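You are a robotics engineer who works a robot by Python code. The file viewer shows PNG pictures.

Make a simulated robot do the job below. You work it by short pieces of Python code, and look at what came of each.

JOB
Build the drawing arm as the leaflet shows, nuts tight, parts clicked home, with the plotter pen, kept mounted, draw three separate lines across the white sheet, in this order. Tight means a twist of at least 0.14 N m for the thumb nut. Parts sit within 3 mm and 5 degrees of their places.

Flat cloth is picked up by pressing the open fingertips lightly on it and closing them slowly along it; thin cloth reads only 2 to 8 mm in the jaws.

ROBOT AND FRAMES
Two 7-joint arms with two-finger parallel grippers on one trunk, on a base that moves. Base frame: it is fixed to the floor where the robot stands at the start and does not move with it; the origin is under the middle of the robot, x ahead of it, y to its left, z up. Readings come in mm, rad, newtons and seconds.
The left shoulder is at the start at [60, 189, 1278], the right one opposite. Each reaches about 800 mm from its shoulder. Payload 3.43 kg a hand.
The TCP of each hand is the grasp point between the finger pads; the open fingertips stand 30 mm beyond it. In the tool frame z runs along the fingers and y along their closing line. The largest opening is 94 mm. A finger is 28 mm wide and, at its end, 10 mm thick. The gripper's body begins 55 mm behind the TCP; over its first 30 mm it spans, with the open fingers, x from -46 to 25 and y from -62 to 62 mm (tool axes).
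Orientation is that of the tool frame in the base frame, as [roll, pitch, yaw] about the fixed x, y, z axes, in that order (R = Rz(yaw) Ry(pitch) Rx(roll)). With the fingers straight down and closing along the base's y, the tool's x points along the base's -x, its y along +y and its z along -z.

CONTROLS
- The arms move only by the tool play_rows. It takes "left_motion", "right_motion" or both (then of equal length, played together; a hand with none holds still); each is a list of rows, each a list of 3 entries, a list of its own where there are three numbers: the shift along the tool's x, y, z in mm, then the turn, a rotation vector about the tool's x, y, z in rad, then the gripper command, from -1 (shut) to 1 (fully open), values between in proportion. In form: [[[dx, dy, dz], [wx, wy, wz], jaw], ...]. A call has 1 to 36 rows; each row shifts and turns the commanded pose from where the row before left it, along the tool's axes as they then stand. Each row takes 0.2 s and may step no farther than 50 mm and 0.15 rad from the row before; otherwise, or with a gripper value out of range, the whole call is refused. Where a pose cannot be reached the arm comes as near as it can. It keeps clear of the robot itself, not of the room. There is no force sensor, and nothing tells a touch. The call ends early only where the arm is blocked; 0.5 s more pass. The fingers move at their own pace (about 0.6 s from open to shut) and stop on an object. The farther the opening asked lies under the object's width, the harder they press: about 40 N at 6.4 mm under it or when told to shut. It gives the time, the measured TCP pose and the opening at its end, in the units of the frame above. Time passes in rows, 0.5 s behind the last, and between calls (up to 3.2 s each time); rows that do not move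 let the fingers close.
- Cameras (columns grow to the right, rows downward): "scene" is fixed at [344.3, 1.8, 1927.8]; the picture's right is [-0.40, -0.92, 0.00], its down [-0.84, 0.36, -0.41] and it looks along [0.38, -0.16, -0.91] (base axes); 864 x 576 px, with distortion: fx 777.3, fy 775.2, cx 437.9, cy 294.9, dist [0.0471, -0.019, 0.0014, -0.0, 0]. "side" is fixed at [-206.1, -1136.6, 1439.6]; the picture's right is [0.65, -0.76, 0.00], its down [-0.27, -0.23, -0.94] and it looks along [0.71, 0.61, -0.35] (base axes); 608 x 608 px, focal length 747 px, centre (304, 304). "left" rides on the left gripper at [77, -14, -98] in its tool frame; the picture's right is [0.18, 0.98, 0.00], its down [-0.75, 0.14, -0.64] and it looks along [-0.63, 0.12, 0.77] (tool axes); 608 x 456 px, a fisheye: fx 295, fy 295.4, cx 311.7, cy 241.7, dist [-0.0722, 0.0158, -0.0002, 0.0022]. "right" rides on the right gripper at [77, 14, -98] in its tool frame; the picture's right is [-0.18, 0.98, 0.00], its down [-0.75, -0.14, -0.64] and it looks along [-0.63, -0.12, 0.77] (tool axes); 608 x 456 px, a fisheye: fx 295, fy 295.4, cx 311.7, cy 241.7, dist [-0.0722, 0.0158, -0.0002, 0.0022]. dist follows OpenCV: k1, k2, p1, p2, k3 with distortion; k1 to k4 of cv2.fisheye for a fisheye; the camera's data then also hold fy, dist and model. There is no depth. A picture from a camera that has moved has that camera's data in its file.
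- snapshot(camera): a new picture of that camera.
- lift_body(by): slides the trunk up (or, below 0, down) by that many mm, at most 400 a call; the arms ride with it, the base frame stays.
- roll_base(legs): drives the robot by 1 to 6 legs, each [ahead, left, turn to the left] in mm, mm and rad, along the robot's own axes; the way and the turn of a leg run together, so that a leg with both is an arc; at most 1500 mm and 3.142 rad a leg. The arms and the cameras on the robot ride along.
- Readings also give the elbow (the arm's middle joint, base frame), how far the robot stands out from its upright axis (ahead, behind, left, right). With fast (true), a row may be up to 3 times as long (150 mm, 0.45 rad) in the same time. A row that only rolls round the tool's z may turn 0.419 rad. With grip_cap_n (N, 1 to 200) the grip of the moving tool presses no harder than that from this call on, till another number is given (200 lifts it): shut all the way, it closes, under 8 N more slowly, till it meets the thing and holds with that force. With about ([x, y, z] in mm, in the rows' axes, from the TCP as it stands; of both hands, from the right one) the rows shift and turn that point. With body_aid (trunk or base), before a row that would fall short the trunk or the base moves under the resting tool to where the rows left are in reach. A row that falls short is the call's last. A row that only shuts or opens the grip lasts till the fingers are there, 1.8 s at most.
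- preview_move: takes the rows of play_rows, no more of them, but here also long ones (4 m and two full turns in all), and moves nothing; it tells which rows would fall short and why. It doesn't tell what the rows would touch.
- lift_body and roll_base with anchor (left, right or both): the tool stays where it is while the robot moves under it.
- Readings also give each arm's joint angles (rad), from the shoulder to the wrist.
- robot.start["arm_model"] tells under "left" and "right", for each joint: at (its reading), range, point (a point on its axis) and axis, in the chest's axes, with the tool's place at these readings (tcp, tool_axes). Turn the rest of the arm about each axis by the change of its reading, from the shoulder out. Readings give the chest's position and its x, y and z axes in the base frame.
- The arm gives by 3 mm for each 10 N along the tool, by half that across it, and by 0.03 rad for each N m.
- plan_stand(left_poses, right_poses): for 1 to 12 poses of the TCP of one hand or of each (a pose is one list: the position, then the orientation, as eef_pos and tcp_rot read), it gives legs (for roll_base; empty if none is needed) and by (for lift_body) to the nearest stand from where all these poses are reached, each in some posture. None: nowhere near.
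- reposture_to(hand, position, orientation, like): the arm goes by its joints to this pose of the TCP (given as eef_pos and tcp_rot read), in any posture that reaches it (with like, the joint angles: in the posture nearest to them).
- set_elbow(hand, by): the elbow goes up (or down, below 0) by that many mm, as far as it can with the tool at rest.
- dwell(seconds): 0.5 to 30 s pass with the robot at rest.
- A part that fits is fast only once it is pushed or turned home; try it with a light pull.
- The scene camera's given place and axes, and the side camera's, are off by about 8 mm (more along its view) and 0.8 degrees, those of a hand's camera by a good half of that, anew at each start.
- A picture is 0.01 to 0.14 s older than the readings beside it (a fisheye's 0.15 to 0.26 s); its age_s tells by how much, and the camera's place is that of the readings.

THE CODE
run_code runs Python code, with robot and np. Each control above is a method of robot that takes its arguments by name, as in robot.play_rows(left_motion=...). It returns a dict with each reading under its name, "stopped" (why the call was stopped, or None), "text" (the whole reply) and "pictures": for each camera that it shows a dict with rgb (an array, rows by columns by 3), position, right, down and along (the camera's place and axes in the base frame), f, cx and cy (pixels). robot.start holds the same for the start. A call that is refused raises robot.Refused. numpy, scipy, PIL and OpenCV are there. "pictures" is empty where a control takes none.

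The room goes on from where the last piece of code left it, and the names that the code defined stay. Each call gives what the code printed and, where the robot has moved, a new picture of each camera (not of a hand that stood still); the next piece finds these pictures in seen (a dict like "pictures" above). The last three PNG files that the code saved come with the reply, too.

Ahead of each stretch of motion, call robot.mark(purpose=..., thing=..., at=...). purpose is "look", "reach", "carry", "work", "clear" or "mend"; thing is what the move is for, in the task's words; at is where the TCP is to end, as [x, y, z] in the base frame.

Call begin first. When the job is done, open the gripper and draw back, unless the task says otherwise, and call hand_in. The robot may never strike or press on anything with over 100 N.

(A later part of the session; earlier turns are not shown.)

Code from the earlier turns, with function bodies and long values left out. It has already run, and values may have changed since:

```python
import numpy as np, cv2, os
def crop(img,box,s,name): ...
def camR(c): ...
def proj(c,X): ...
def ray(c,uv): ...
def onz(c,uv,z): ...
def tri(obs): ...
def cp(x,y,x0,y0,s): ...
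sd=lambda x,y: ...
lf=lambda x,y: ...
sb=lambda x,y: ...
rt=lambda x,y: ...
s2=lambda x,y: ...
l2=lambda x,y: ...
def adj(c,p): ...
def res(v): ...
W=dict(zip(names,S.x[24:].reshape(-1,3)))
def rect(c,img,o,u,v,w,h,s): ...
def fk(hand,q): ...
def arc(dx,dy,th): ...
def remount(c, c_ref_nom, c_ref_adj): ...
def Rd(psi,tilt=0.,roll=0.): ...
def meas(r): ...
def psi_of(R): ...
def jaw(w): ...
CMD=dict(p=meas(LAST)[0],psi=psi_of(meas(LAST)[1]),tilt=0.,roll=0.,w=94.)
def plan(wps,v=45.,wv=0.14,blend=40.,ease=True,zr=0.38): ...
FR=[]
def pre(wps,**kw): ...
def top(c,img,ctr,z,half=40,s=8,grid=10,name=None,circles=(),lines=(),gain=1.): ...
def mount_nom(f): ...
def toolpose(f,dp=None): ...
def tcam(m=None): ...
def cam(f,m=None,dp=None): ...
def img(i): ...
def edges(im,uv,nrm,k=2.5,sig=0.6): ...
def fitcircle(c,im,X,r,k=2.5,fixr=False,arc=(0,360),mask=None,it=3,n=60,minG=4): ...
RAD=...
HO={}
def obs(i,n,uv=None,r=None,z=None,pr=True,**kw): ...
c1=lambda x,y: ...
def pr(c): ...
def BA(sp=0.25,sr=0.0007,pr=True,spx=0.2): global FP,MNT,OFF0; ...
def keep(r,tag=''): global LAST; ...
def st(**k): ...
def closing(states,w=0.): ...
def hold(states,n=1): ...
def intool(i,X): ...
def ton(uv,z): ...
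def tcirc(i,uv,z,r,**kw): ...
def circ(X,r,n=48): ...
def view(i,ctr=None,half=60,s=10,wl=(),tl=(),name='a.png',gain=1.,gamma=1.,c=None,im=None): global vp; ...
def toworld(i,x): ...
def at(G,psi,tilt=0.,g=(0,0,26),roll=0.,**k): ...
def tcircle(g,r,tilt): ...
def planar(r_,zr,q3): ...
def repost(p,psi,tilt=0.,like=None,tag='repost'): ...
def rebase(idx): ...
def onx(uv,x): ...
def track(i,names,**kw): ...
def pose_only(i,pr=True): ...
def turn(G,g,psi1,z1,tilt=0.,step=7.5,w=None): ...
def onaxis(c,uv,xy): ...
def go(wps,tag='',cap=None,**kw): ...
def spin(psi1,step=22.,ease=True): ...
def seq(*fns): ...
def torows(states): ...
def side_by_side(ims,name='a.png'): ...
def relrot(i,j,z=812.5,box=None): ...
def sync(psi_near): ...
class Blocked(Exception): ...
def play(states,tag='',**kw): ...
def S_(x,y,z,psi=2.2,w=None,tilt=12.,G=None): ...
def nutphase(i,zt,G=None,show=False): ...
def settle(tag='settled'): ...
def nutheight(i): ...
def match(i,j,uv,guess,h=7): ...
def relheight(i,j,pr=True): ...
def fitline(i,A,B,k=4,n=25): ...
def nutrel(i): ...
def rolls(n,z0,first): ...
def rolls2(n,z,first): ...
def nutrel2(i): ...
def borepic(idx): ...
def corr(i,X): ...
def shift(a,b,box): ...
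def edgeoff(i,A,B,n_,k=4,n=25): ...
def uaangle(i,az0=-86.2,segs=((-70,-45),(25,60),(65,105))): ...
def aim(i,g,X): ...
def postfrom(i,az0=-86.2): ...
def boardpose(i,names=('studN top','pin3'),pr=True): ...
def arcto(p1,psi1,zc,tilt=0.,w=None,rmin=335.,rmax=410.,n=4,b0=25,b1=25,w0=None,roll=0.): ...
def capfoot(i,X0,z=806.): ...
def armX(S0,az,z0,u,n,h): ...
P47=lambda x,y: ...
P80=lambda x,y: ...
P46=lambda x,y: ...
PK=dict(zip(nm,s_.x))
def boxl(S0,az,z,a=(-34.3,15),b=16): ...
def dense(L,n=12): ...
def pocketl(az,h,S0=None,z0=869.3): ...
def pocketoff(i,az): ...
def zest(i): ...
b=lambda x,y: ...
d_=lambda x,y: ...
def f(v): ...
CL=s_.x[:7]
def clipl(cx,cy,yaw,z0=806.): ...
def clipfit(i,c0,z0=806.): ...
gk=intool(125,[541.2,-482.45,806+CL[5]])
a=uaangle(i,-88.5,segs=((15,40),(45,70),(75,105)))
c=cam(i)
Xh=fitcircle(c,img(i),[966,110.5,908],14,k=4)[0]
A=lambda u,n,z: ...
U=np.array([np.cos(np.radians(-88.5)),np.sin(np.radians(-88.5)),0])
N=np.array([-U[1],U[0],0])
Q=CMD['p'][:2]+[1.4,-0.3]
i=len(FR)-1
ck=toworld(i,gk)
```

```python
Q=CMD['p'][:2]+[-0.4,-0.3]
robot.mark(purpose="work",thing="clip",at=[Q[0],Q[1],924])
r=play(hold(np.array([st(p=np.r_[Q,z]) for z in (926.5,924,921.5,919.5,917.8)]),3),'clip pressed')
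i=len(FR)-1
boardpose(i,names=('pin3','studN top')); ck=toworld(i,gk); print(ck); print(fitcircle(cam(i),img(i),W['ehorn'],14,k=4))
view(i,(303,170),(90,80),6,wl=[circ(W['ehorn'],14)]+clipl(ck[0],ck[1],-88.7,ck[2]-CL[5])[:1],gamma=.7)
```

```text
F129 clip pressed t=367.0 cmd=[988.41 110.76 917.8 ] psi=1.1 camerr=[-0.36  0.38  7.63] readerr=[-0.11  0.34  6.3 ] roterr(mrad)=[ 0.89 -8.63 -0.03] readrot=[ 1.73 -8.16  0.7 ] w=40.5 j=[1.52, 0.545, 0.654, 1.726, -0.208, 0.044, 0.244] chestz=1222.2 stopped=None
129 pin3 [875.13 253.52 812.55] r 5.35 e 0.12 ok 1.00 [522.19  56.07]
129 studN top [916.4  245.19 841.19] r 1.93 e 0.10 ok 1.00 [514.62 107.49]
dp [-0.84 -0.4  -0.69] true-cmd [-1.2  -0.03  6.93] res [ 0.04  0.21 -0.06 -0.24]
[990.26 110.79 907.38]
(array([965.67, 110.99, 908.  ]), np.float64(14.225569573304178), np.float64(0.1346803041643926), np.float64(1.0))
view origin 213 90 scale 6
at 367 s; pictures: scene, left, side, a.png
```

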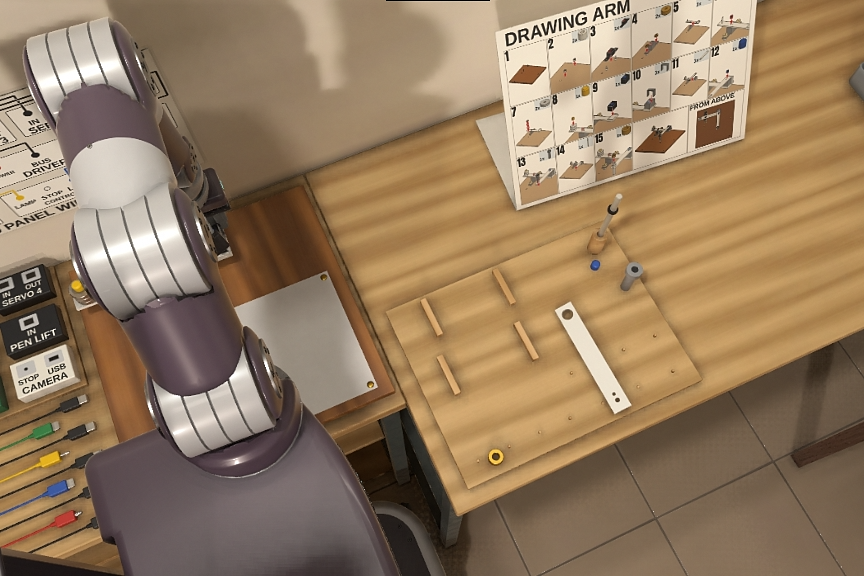

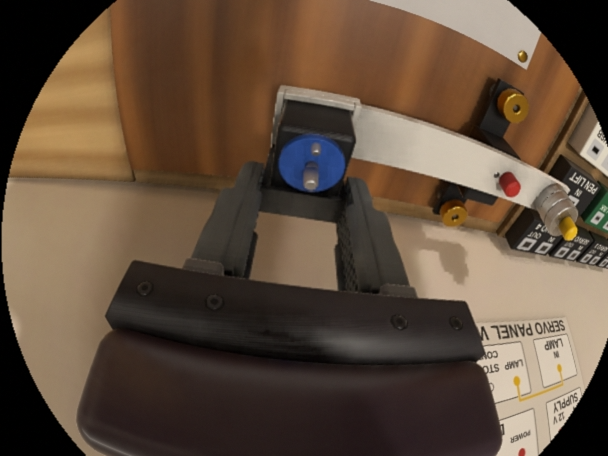

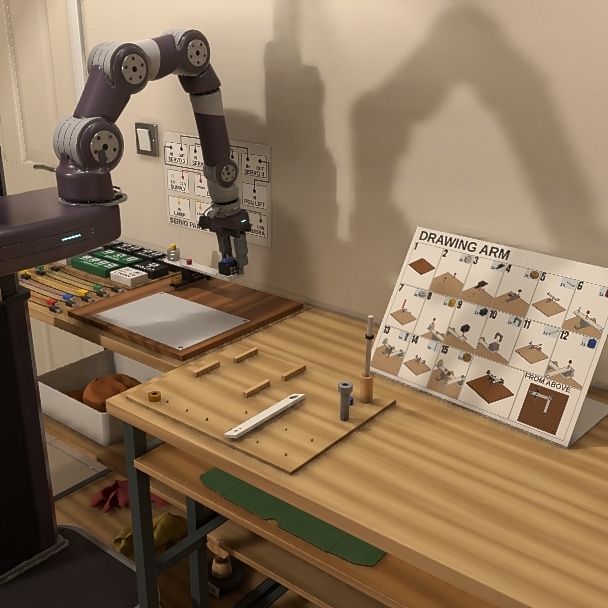

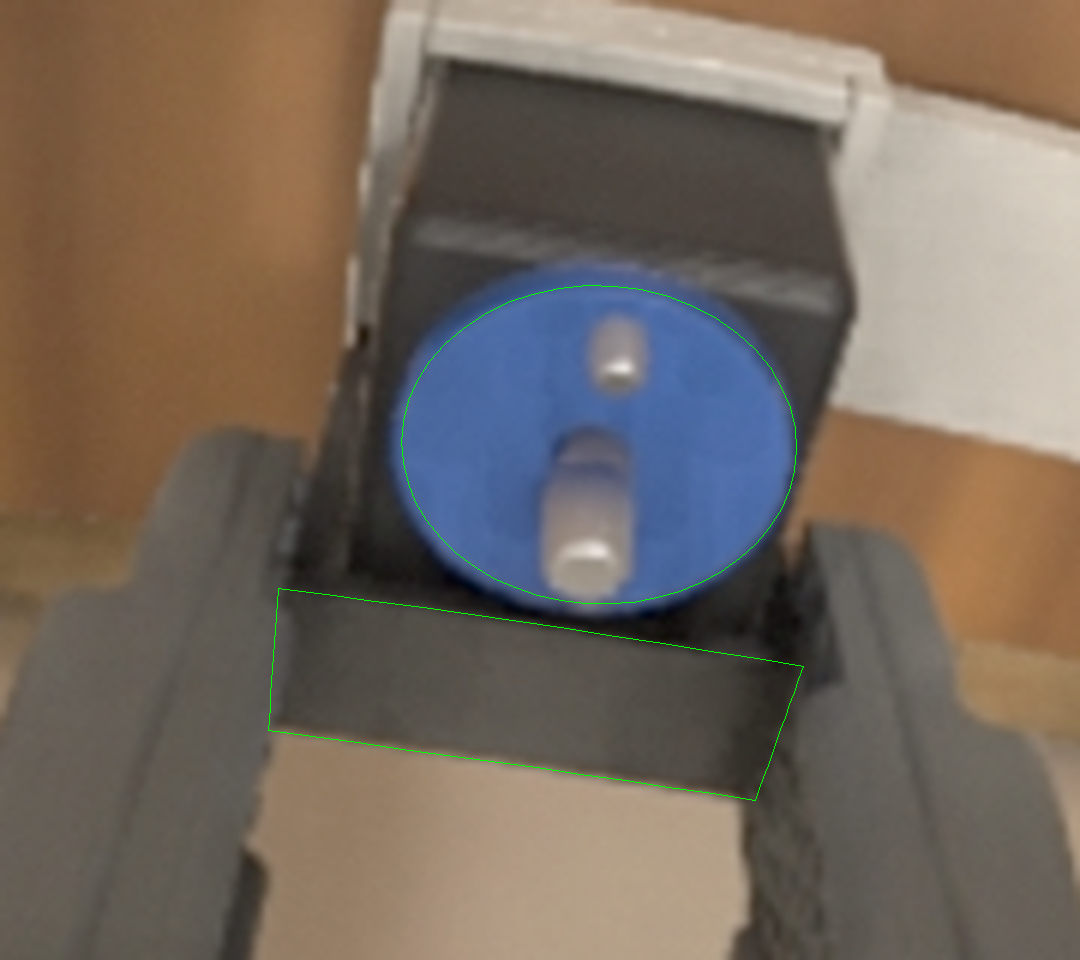

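```python
r=play(hold(np.array([st(p=np.r_[Q,z]) for z in (921,924.3,926.3)]),3),'clip pull')
i=len(FR)-1
boardpose(i,names=('pin3','studN top')); ck=toworld(i,gk); print(ck); print(fitcircle(cam(i),img(i),W['ehorn'],14,k=4))
for j in (128,129,130):
    X=fitcircle(cam(j),img(j),W['ehorn'],14,k=4)[0]; print(j,proj(cam(j),X),intool(j,X))
side_by_side([view(j,(303,175),(45,60),6,gamma=.7,name=None) for j in (128,129,130)])
```

```text
F130 clip pull t=368.3 cmd=[988.41 110.76 926.3 ] psi=1.1 camerr=[-0.25  0.65  1.89] readerr=[-0.11  0.14  3.2 ] roterr(mrad)=[ 0.93 -1.71  0.69] readrot=[ 1.65 -4.16  0.69] w=40.5 j=[1.522, 0.553, 0.613, 1.761, -0.176, 0.045, 0.213] chestz=1222.0 stopped=None
130 pin3 [874.93 253.37 812.55] r 5.28 e 0.07 ok 1.00 [519.39  54.5 ]
130 studN top [916.57 245.48 841.19] r 2.58 e 0.20 ok 1.00 [512.26 105.84]
dp [-0.39 -0.01 -1.23] true-cmd [-0.64  0.64  0.66] res [ 0.14  0.53 -0.17 -0.53]
[990.7  111.46 909.59]
(array([964.5 , 111.61, 908.  ]), np.float64(14.061889636486097), np.float64(0.11522397672914164), np.float64(1.0))
128 [[309.88 160.19]] [24.79 -0.03 17.1 ]
129 [[311.22 165.97]] [24.11  0.67 12.74]
130 [[312.   159.89]] [26.11  0.65 14.81]
view origin 258 115 scale 6
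view origin 258 115 scale 6
view origin 258 115 scale 6
at 368 s; pictures: scene, left, side, a.png
```

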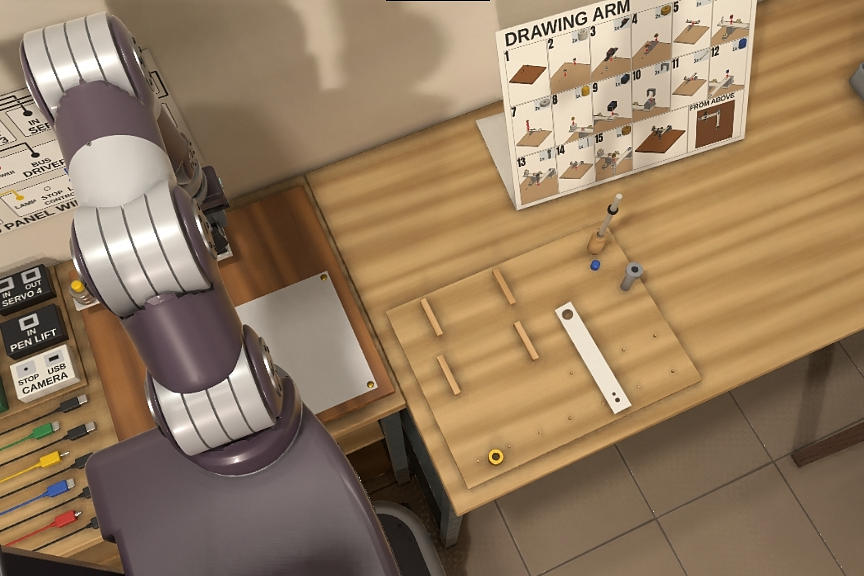

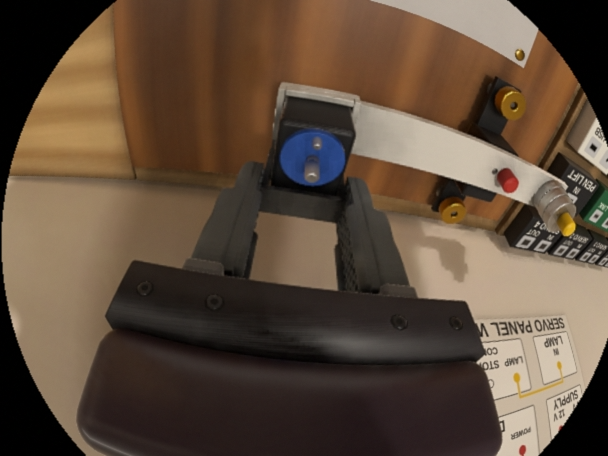

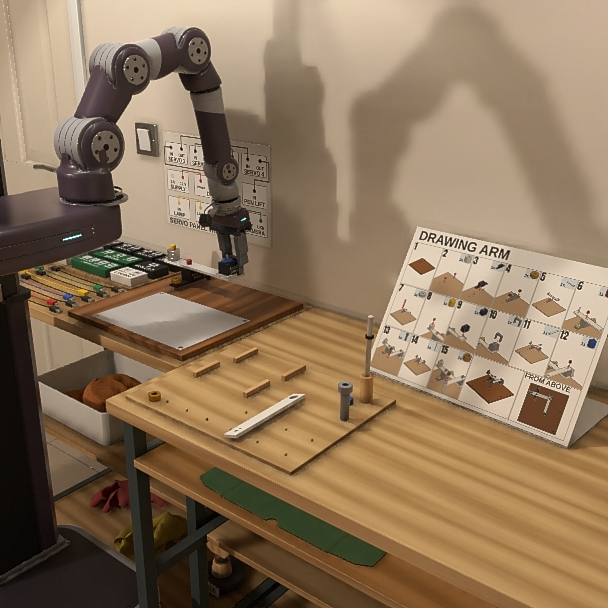

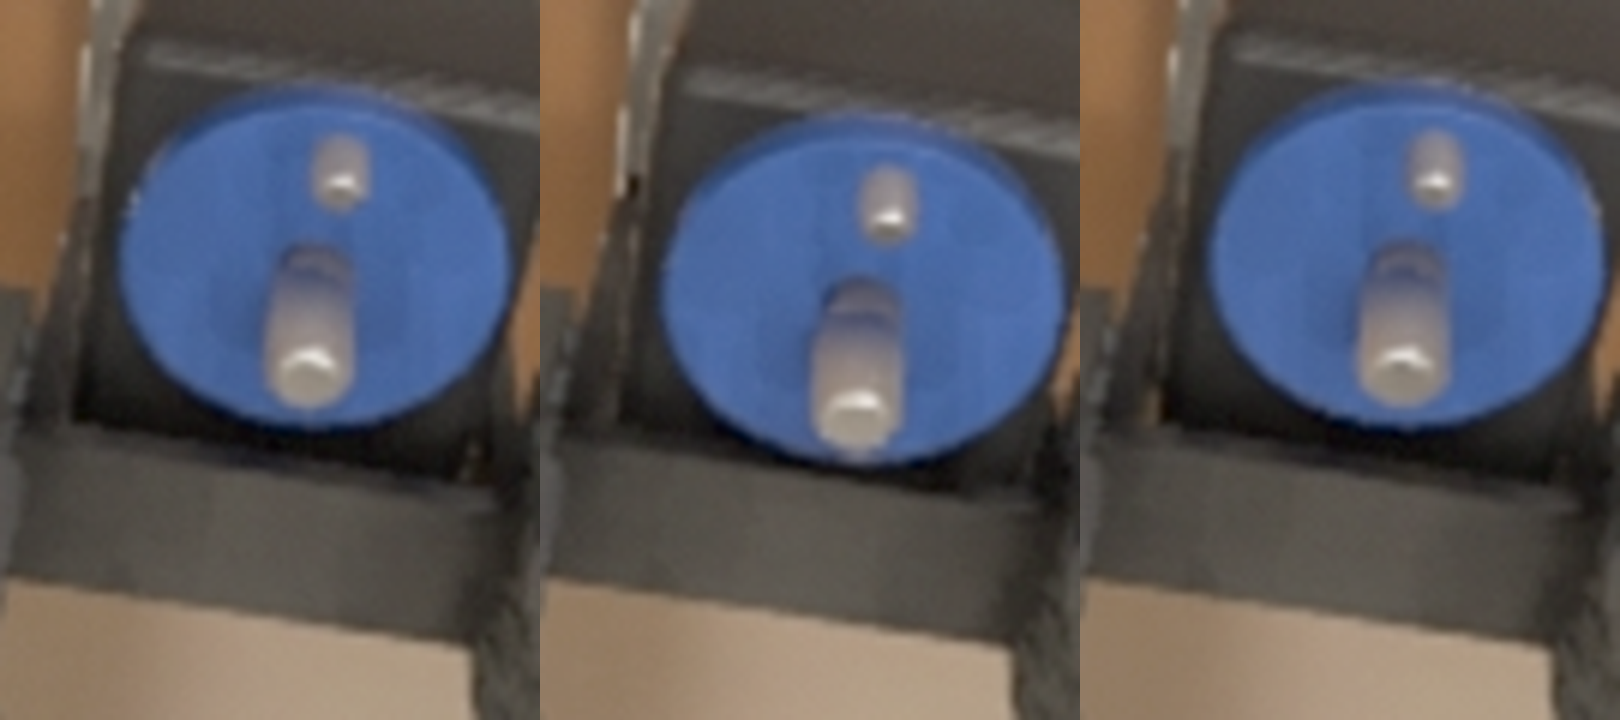

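```python
Q=CMD['p'][:2]+[-0.6,0.3]
r=play(hold(np.array([st(p=np.r_[Q,z]) for z in (933,940,940,935,930,926.5,923.5,920.5,918,916,914.5)]),3),'clip pressed 2')
i=len(FR)-1
boardpose(i,names=('pin3','studN top')); ck=toworld(i,gk); print(ck)
for j in (129,i):
    X=fitcircle(cam(j),img(j),W['ehorn'],14,k=4)[0]; print(j,X,proj(cam(j),X),intool(j,X))
side_by_side([view(j,(303,175),(45,60),6,gamma=.7,name=None) for j in (129,i)])
```

```text
F131 clip pressed 2 t=371.2 cmd=[987.81 111.06 914.5 ] psi=1.1 camerr=[-0.52  1.94 10.63] readerr=[-0.01  1.34 10.5 ] roterr(mrad)=[2.7  0.31 1.24] readrot=[ 2.6  -2.14  2.86] w=40.5 j=[1.522, 0.546, 0.627, 1.745, -0.182, 0.058, 0.22] chestz=1217.4 stopped=None
131 pin3 [875.23 253.56 812.55] r 5.38 e 0.13 ok 1.00 [519.97  57.06]
131 studN top [916.29 245.14 841.19] r 2.01 e 0.11 ok 1.00 [512.57 108.15]
dp [-0.67 -1.35 -0.69] true-cmd [-1.2   0.6   9.94] res [ 0.05  0.06 -0.09 -0.12]
[989.5  111.75 907.07]
129 [965.67 110.99 908.  ] [[311.22 165.97]] [24.11  0.67 12.74]
131 [967.26 111.04 908.  ] [[308.11 170.04]] [21.81 -0.26 13.03]
view origin 258 115 scale 6
view origin 258 115 scale 6
at 371 s; pictures: scene, left, side, a.png
```

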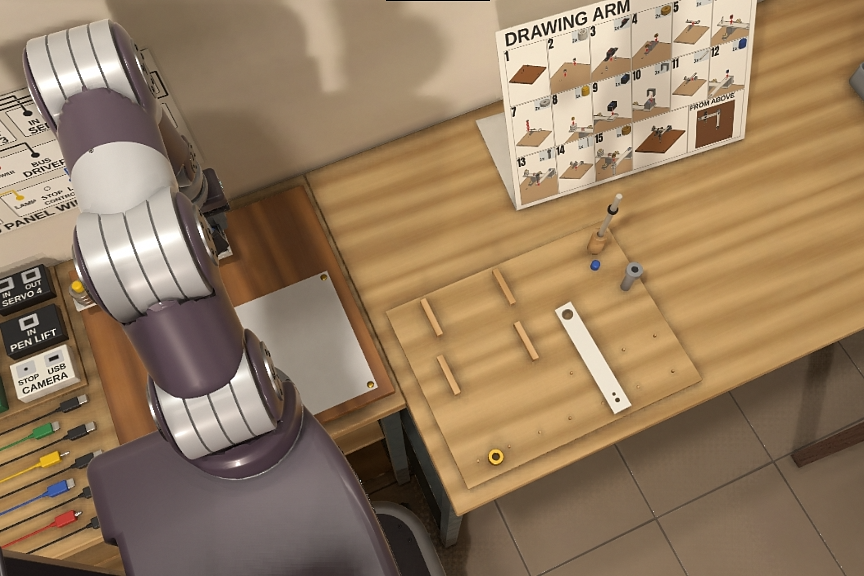

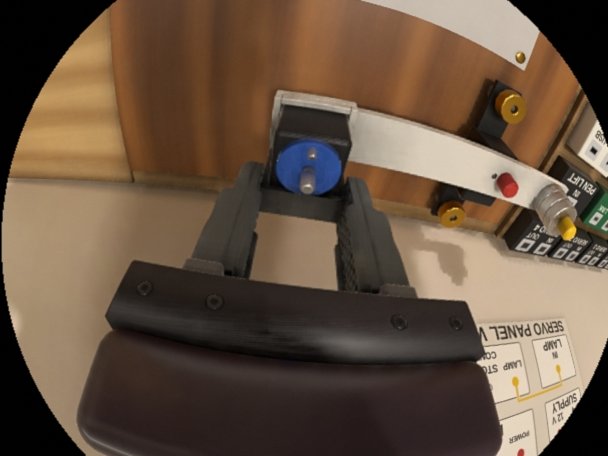

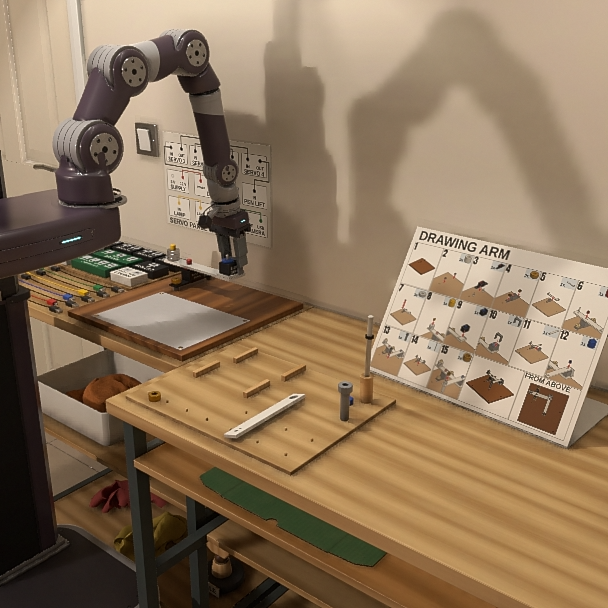

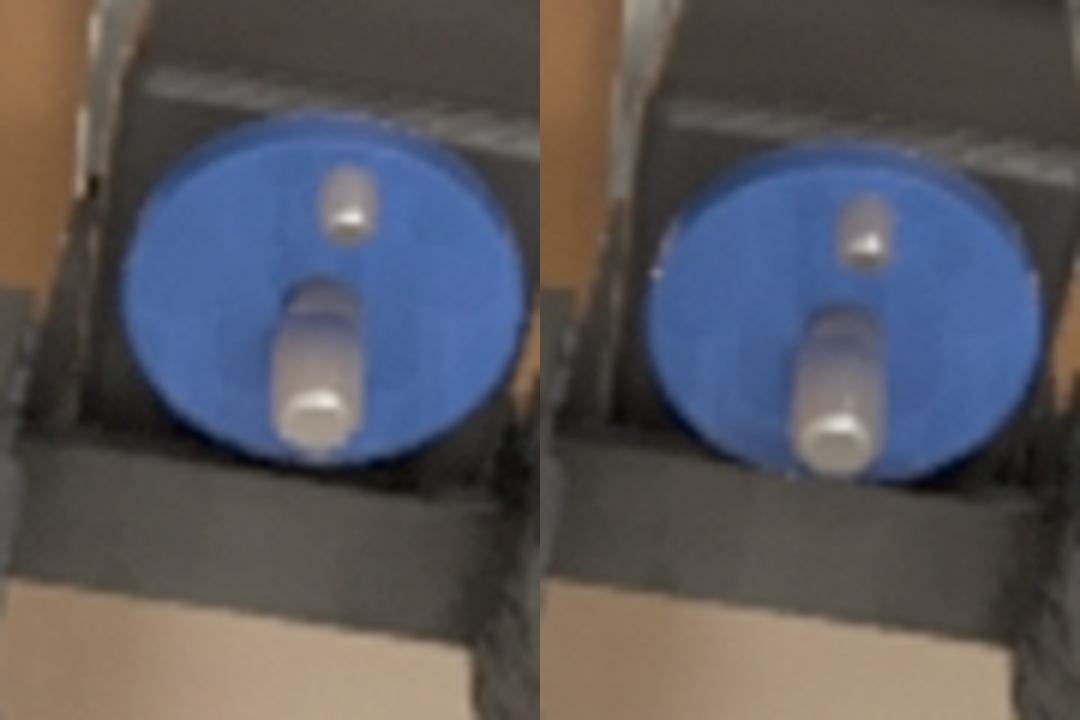

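```python
r=play(hold(np.array([st(p=np.r_[Q,z]) for z in (918.5,922.5,925,926.2)]),3),'clip pull 2')
i=len(FR)-1
boardpose(i,names=('pin3','studN top')); ck=toworld(i,gk); print(ck)
for j in (131,i):
    X=fitcircle(cam(j),img(j),W['ehorn']+[1.5,0,0],14,k=4)[0]; print(j,X,proj(cam(j),X),intool(j,X))
side_by_side([view(j,(303,175),(45,60),6,gamma=.7,name=None) for j in (131,i)])
```

```text
F132 clip pull 2 t=372.7 cmd=[987.81 111.06 926.2 ] psi=1.1 camerr=[-1.02  0.84 -0.25] readerr=[-1.01  2.74 -0.7 ] roterr(mrad)=[ 0.85  1.96 -1.51] readrot=[-0.6   0.8  -1.67] w=40.5 j=[1.524, 0.55, 0.6, 1.778, -0.145, 0.045, 0.178] chestz=1217.5 stopped=None
132 pin3 [875.23 253.47 812.55] r 5.40 e 0.12 ok 1.00 [519.44  56.91]
132 studN top [916.23 245.22 841.19] r 1.86 e 0.12 ok 1.00 [512.33 107.84]
dp [-0.45 -0.71 -0.47] true-cmd [-1.47  0.13 -0.72] res [ 0.15  0.09 -0.16 -0.13]
[989.2  111.25 908.1 ]
131 [967.26 111.04 908.  ] [[308.11 170.04]] [21.81 -0.26 13.03]
132 [967.56 110.79 908.  ] [[308.35 169.79]] [21.39 -0.08 14.19]
view origin 258 115 scale 6
view origin 258 115 scale 6
at 373 s; pictures: scene, side, a.png
```

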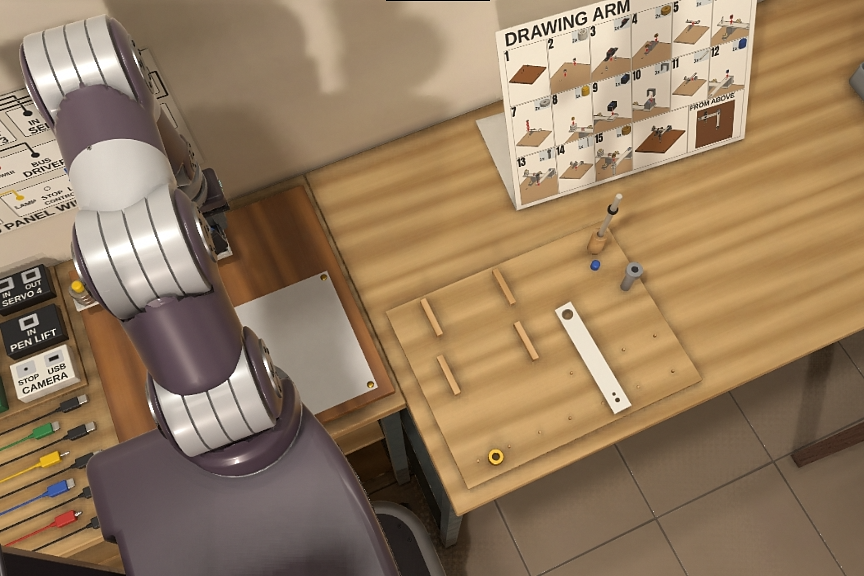

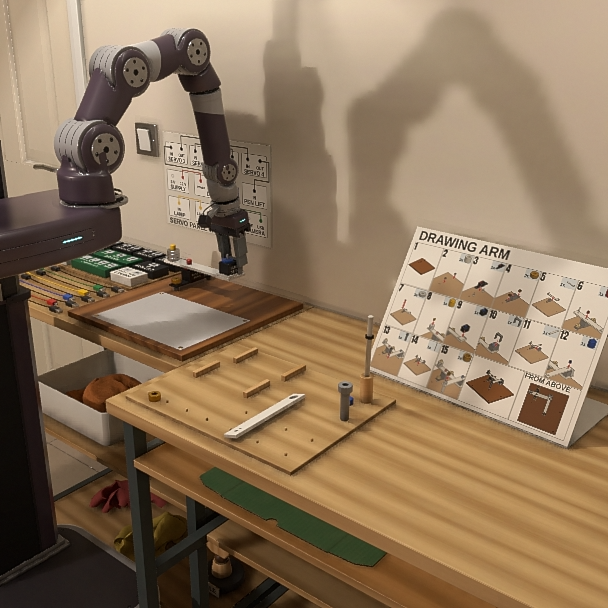

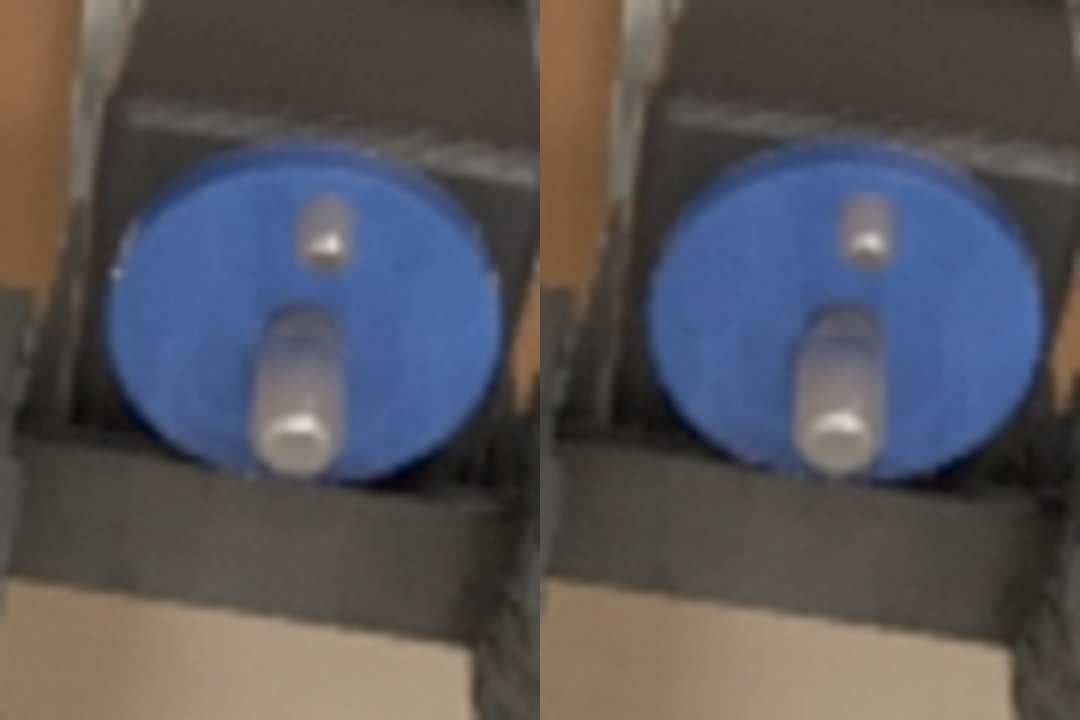

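```python
for j in (128,131,132):
    c=cam(j); E=fitcircle(c,img(j),W['ehorn']+[1.5*(j>129),0,0],14,k=4)[0]
    Xs=fitcircle(c,img(j),np.r_[E[:2],920.9],2.4,k=2); Xp=fitcircle(c,img(j),E+[-10,-.2,4.7],1.4,k=1.5)
    d=Xp[0]-E; print(j,E,Xs[0],Xp[0],round(Xp[1],2),'r %.2f az %.1f'%(np.hypot(*d[:2]),np.degrees(np.arctan2(d[1],d[0]))), uaangle(j,-88,segs=((15,40),(75,105))).ravel())
for j in (90,91,97,98,108):
    c=cam(j)
    try:
        print(j,[ (n,np.round(fitcircle(c,img(j),W[n]+[-1,0.5,0],RAD[n],k=3)[0],2)) for n in ('fa hole','fa pin','fa big')])
    except Exception as e: print(j,e)
side_by_side([view(91,(295,255),(50,45),6,name=None),view(119,(110,110),(40,45),6,name=None),view(103,(470,100),(50,45),6,name=None)],'a.png')
side_by_side([top(cam(j),img(j),(545,-355),810,half=(35,35),s=8,grid=10) for j in (90,97,108)],'b.png')
```

```text
128 [965.24 111.46 908.  ] [965.26 111.5  920.9 ] [955.14 111.26 912.7 ] 1.5 r 10.11 az -178.9 [27.5  -0.74 -0.1  90.   -1.46 -1.09]
131 [967.26 111.04 908.  ] [967.31 110.94 920.9 ] [957.26 110.76 912.7 ] 1.45 r 10.00 az -178.4 [27.5  -0.09  0.51 90.    0.08  0.27]
132 [967.56 110.79 908.  ] [967.67 110.71 920.9 ] [957.46 110.5  912.7 ] 1.46 r 10.10 az -178.4 [27.5   0.18  0.81 90.    0.16  0.62]
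90 [('fa hole', array([ 531.51, -359.52,  816.1 ])), ('fa pin', array([ 541.52, -358.85,  816.14])), ('fa big', array([ 681.1 , -351.78,  815.95]))]
91 [('fa hole', array([ 531.  , -359.67,  816.1 ])), ('fa pin', array([ 540.92, -359.04,  816.14])), ('fa big', array([ 681.36, -353.26,  815.95]))]
97 [('fa hole', array([ 532.26, -358.46,  816.1 ])), ('fa pin', array([ 542.22, -358.15,  816.14])), ('fa big', array([ 681.35, -353.34,  815.95]))]
98 [('fa hole', array([ 530.33, -361.42,  816.1 ])), ('fa pin', array([ 540.38, -360.9 ,  816.14])), ('fa big', array([ 680.93, -352.86,  815.95]))]
108 [('fa hole', array([ 531.72, -360.53,  816.1 ])), ('fa pin', array([ 541.86, -359.98,  816.14])), ('fa big', array([ 681.15, -353.13,  815.95]))]
view origin 245 210 scale 6
view origin 70 65 scale 6
view origin 420 55 scale 6
at 373 s; pictures: a.png, b.png
```

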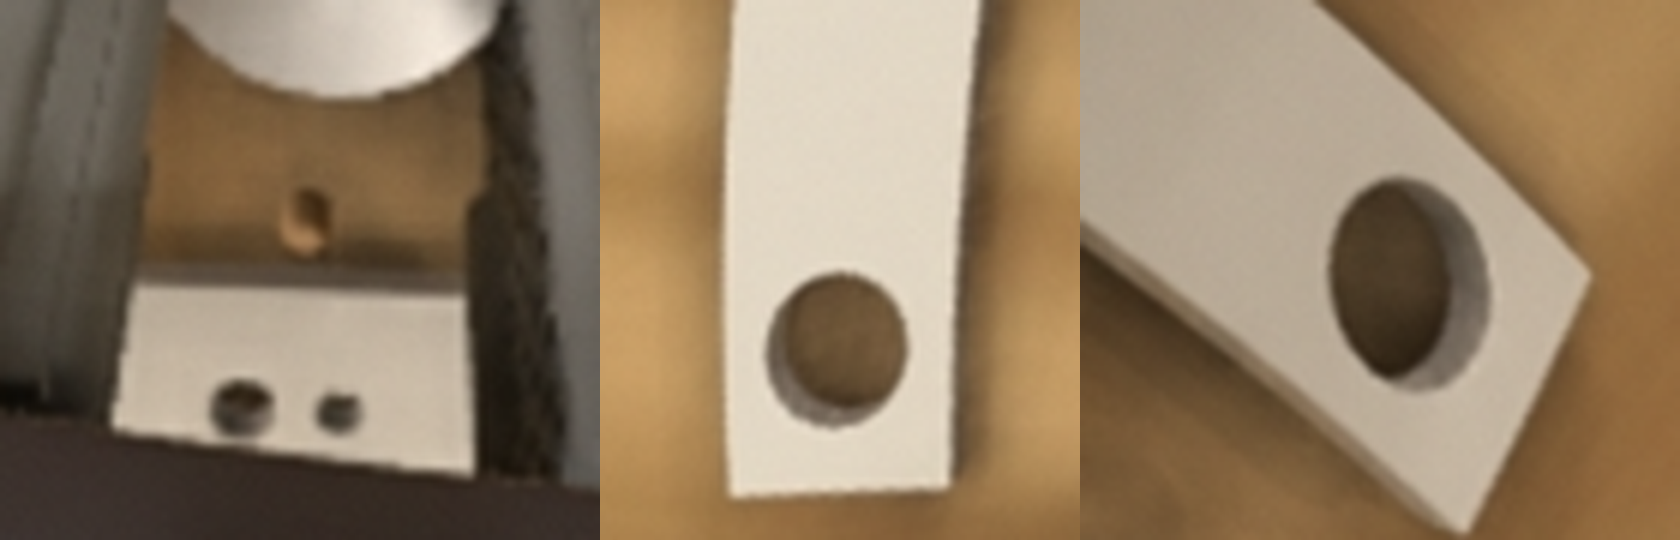

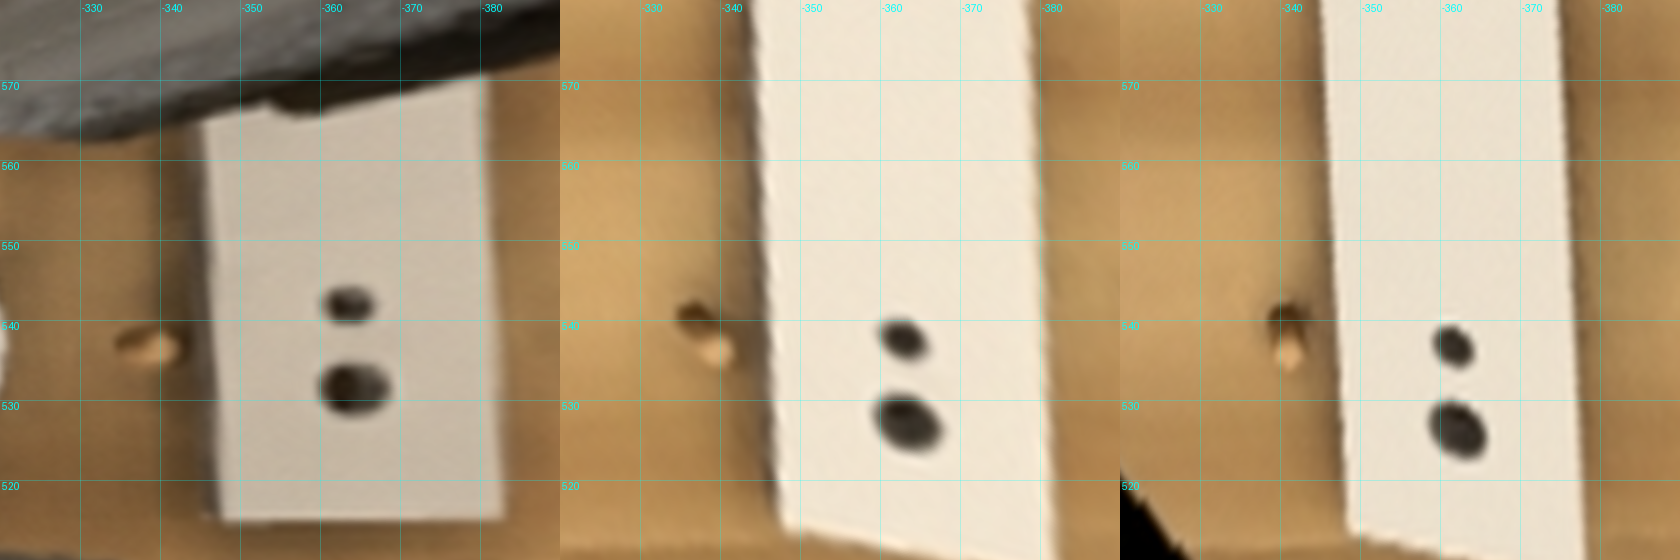

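```python
W['fa hole']=np.array([531.4,-360.0,816.1]); W['fa pin']=np.array([541.4,-359.5,816.1]); W['fa big']=np.array([681.2,-353.0,816.])
robot.mark(purpose="reach",thing="forearm",at=[555.6,-359,866])
s=seq(lambda:np.array([st(p=np.r_[Q,924.7]),st(p=np.r_[Q,924.7],w=52),st(p=np.r_[Q,924.7],w=52)]),lambda:hold(plan(arcto([555.8,-359,866],-177.35,(972,915),tilt=0,w=39,rmin=370,b0=12,b1=20)),3))
print(len(s),min(np.linalg.norm(s[:,:2]-W['pen top'][:2],axis=1)))
t=robot.preview_move(left_motion=torows(s))['text']; print(t); assert 'every' in t
r=play(s,'over forearm')
i=len(FR)-1
X1=obs(i,'fa hole',k=4); X2=obs(i,'fa pin',k=4); X3=obs(i,'fa big',k=4); print(intool(i,X1),intool(i,X2),intool(i,X3))
view(i,(303,160),(110,110),4,wl=[circ(X1,3.35),circ([536.5,-339.3,810],2.2)])
```

```text
32 172.45963438924645
every row is in reach
F133 over forearm t=380.2 cmd=[ 555.8 -359.   866. ] psi=-177.3 camerr=[ 1.17 -0.85  1.17] readerr=[ 2.  -2.3  1.5] roterr(mrad)=[ 3.45 -2.27  0.76] readrot=[0.55 1.03 0.75] w=39.0 j=[-0.157, 1.058, 0.4, 1.094, 0.0, 0.592, -1.396] chestz=1216.9 stopped=None
133 fa hole [ 533.1 -359.3  816.1] r 3.21 e 0.21 ok 1.00 [293.23 207.95]
133 fa pin [ 543.17 -358.69  816.1 ] r 2.27 e 0.16 ok 1.00 [295.52 194.16]
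133 fa big [ 680.51 -349.12  816.  ] r 14.44 e 0.27 ok 0.33 [337.58 -33.2 ]
[-23.94  -1.51  51.01] [-13.85  -1.64  51.04] [123.78  -4.74  51.48]
view origin 193 50 scale 4
at 380 s; pictures: scene, left, side, a.png
```

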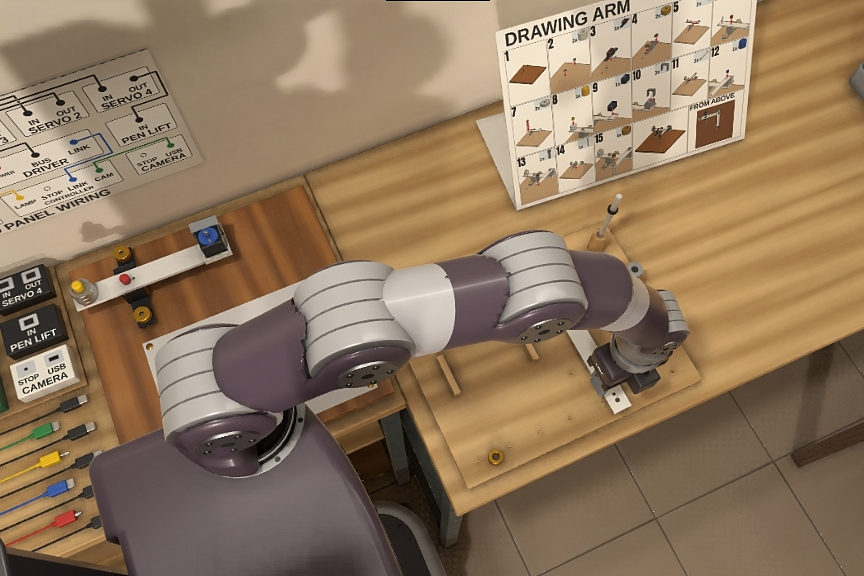

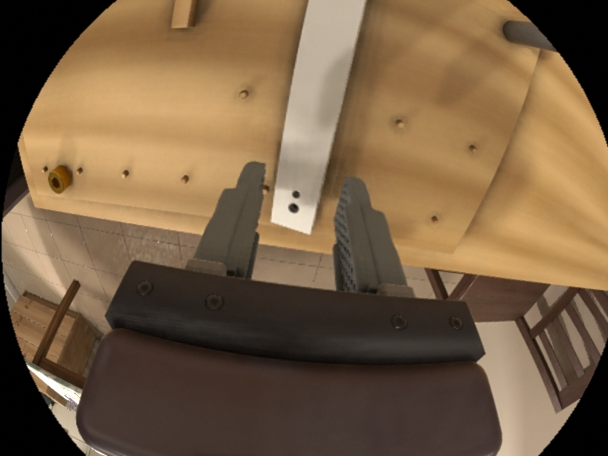

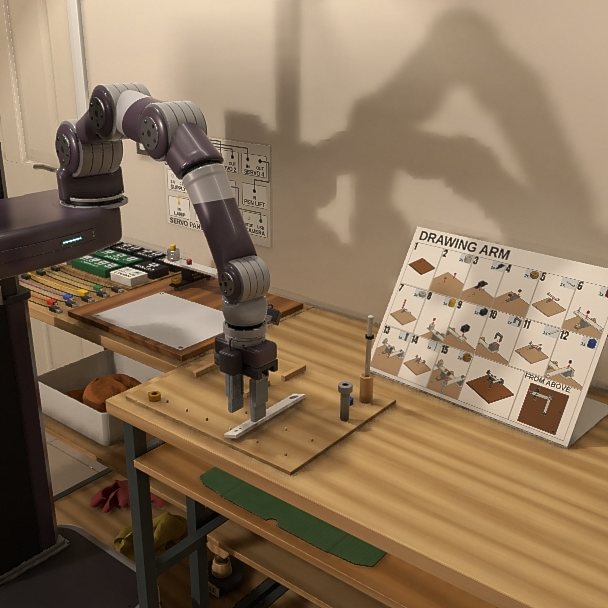

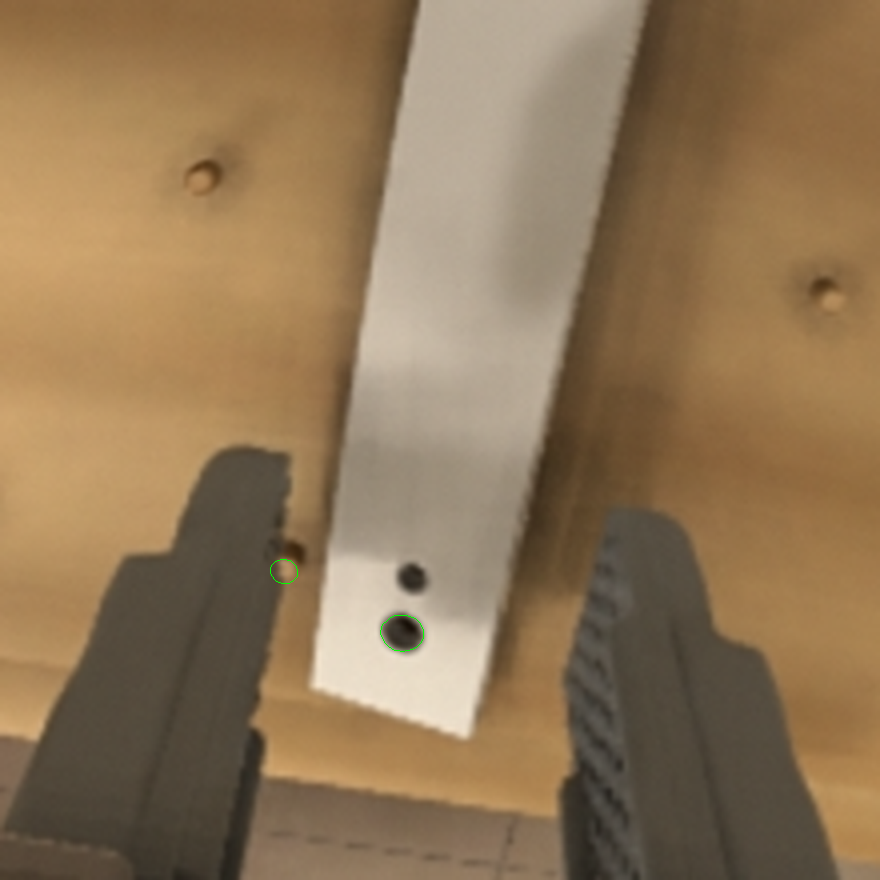

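```python
Q=CMD['p'][:2]+[0.2,1.2]
robot.mark(purpose="reach",thing="forearm",at=[Q[0],Q[1],839])
r=play(hold(closing(hold(plan([dict(p=np.r_[Q,838.9])],v=13)))),'grip forearm',grip_cap_n=40)
i=len(FR)-1
X1=obs(i,'fa hole',k=5); X2=obs(i,'fa pin',k=5); X1=obs(i,'fa hole',uv=HO[i,'fa hole'],k=2); X2=obs(i,'fa pin',uv=HO[i,'fa pin'],k=2); print(intool(i,X1),intool(i,X2), np.linalg.norm(X1-X2))
view(i,(303,200),(70,70),6,wl=[circ(X1,3.35),circ(X2,2.35)])
```

```text
F134 grip forearm t=382.0 cmd=[ 556.  -357.8  838.9] psi=-177.3 camerr=[ 0.75 -1.3   1.07] readerr=[ 0.2 -2.1  0.8] roterr(mrad)=[ 4.82 -1.87  1.83] readrot=[ 2.64 -0.88  0.75] w=27.3 j=[-0.159, 1.138, 0.394, 1.04, -0.002, 0.571, -1.395] chestz=1216.9 stopped=None
134 fa hole [ 531.99 -359.1   816.1 ] r 3.13 e 0.28 ok 1.00 [291.63 236.8 ]
134 fa pin [ 541.95 -358.71  816.1 ] r 2.33 e 0.14 ok 1.00 [294.49 222.33]
134 fa hole [ 532.   -359.09  816.1 ] r 3.14 e 0.26 ok 1.00 [291.61 236.79]
134 fa pin [ 541.95 -358.71  816.1 ] r 2.33 e 0.13 ok 1.00 [294.49 222.33]
[-24.77  -1.09  23.83] [-14.81  -0.99  23.85] 9.962530463526301
view origin 233 130 scale 6
at 382 s; pictures: scene, left, side, a.png
```

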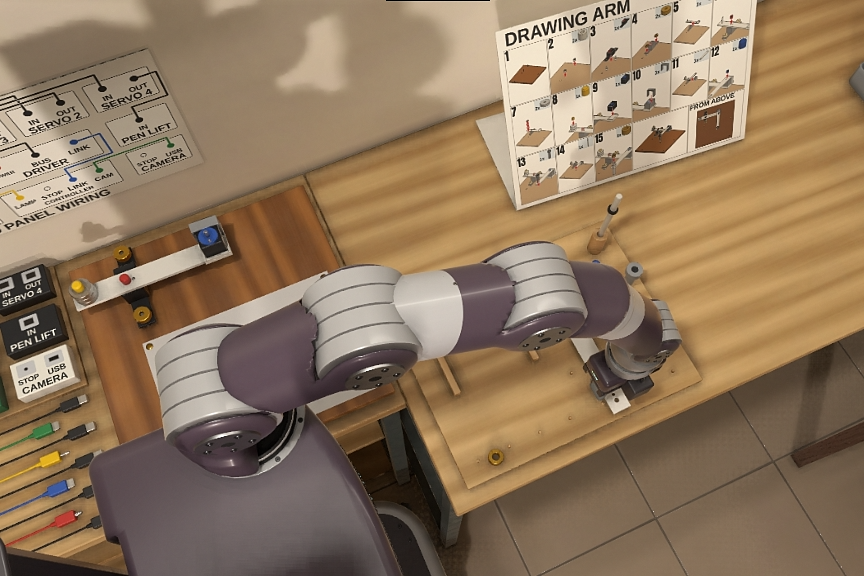

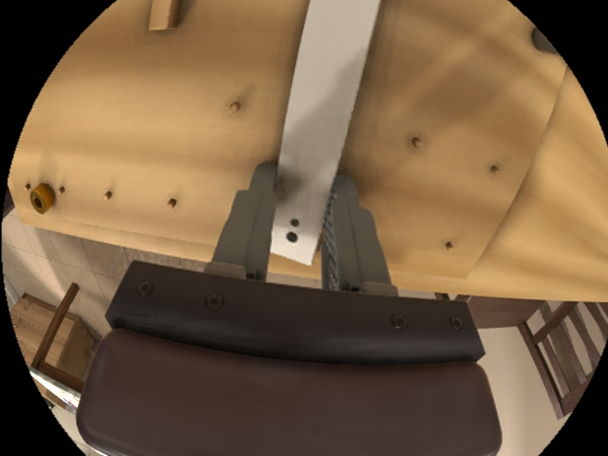

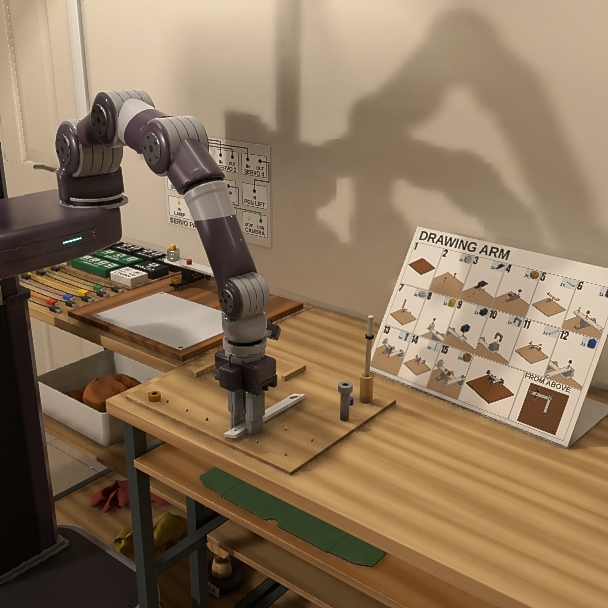

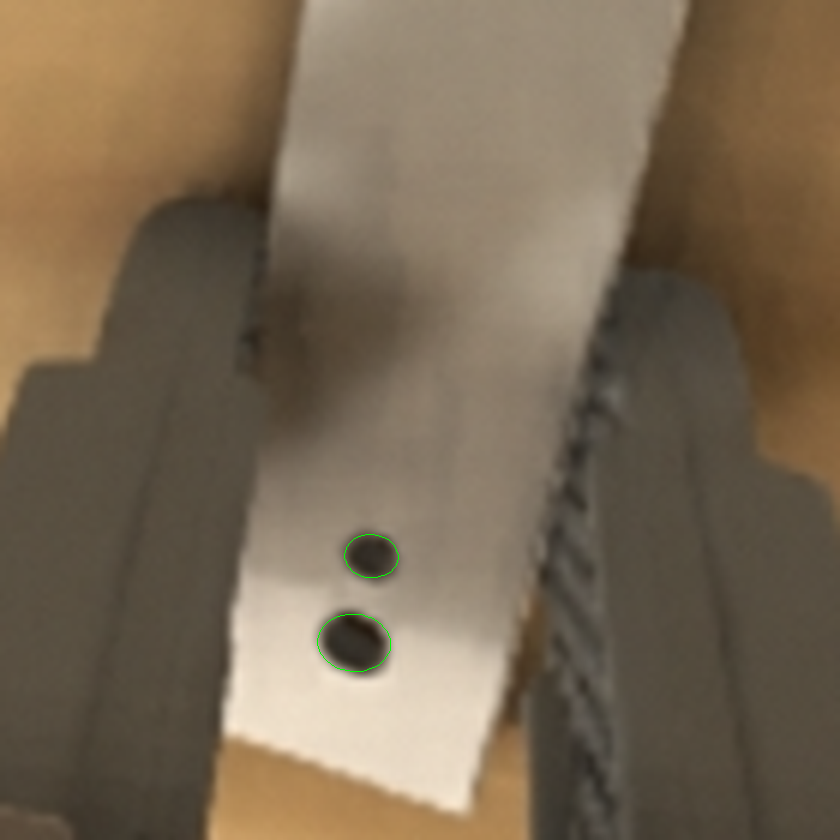

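```python
gF=np.array([-24.77,-0.3,23.8])
W['eshaft']=np.array([967.4,111.0,920.9]); W['ehorn']=np.array([967.4,111.0,908.])
T1=at(W['eshaft']+[1.3,-0.7,14],1.6,0,g=gF); print(T1)
robot.mark(purpose="carry",thing="forearm",at=list(T1['p']))
wps=arcto(T1['p'],1.6,(905,974),tilt=0,b1=12,b0=25,rmin=345,rmax=400); wps[1]['p'][2]=940; wps[2]['p'][2]=965; wps[3]['p'][2]=974
s=hold(plan(wps,v=40,wv=.13),3)
tip=np.array([q[:3]+Rd(*q[3:6])@[141,0,30] for q in s]); print(np.round(tip[::2])); print(min(np.linalg.norm(tip[:,:2]-W['pen top'][:2],axis=1)))
t=robot.preview_move(left_motion=torows(s))['text']; print(t); assert 'every' in t
r=play(s,'forearm over elbow')
i=len(FR)-1
boardpose(i,names=('pin3','studN top')); print(uaangle(i,-87.8,segs=((15,40),(45,70),(75,100))))
print(tcirc(i,HO[134,'fa hole'],23.83,3.3,k=4),tcirc(i,HO[134,'fa pin'],23.85,2.3,k=4))
view(i,(303,190),(90,80),6,wl=[circ(W['ehorn'],14),dense(boxl(W['ehorn'],-177.8,903.5,a=(-34,15),b=16))],gamma=.7)
```

```text
{'p': array([943.93, 109.91, 958.7 ]), 'psi': 1.6, 'tilt': 0, 'roll': 0.0}
[[ 697. -351.  828.]
 [ 725. -317.  881.]
 [ 771. -253.  892.]
 [ 807. -192.  903.]
 [ 829. -135.  913.]
 [ 840.  -83.  922.]
 [ 843.  -37.  929.]
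 [ 840.    1.  935.]
 [ 834.   31.  939.]
 [ 827.   54.  941.]
 [ 818.   72.  943.]
 [ 809.   86.  944.]
 [ 802.   97.  944.]
 [ 803.  106.  940.]
 [ 803.  106.  929.]
 [ 803.  106.  929.]]
121.15759877065997
every row is in reach
F135 forearm over elbow t=389.0 cmd=[943.93 109.91 958.7 ] psi=1.6 camerr=[-0.08  0.07  0.3 ] readerr=[-0.53  1.89  1.5 ] roterr(mrad)=[0.29 1.37 5.34] readrot=[2.56 1.08 3.67] w=27.3 j=[1.522, 0.403, 0.63, 1.831, -0.005, 0.276, 0.054] chestz=1217.4 stopped=None
135 pin3 [874.82 253.09 812.55] r 5.28 e 0.10 ok 1.00 [469.12 104.65]
135 studN top [916.49 245.64 841.19] r 3.07 e 0.10 ok 1.00 [461.41 150.81]
dp [-0.68  0.97 -0.59] true-cmd [-0.76  1.04 -0.29] res [ 0.37  0.54 -0.32 -0.54]
[[27.5  -0.8  -0.38]
 [57.5  -0.96 -0.59]
 [87.5  -0.95 -1.05]]
(array([-24.78,  -1.01,  23.83]), np.float64(3.1213225489303116), np.float64(0.2281793369941201), np.float64(1.0)) (array([-14.95,  -0.99,  23.85]), np.float64(2.196339111330176), np.float64(0.12192281545431682), np.float64(1.0))
view origin 213 110 scale 6
at 389 s; pictures: scene, left, side, a.png
```

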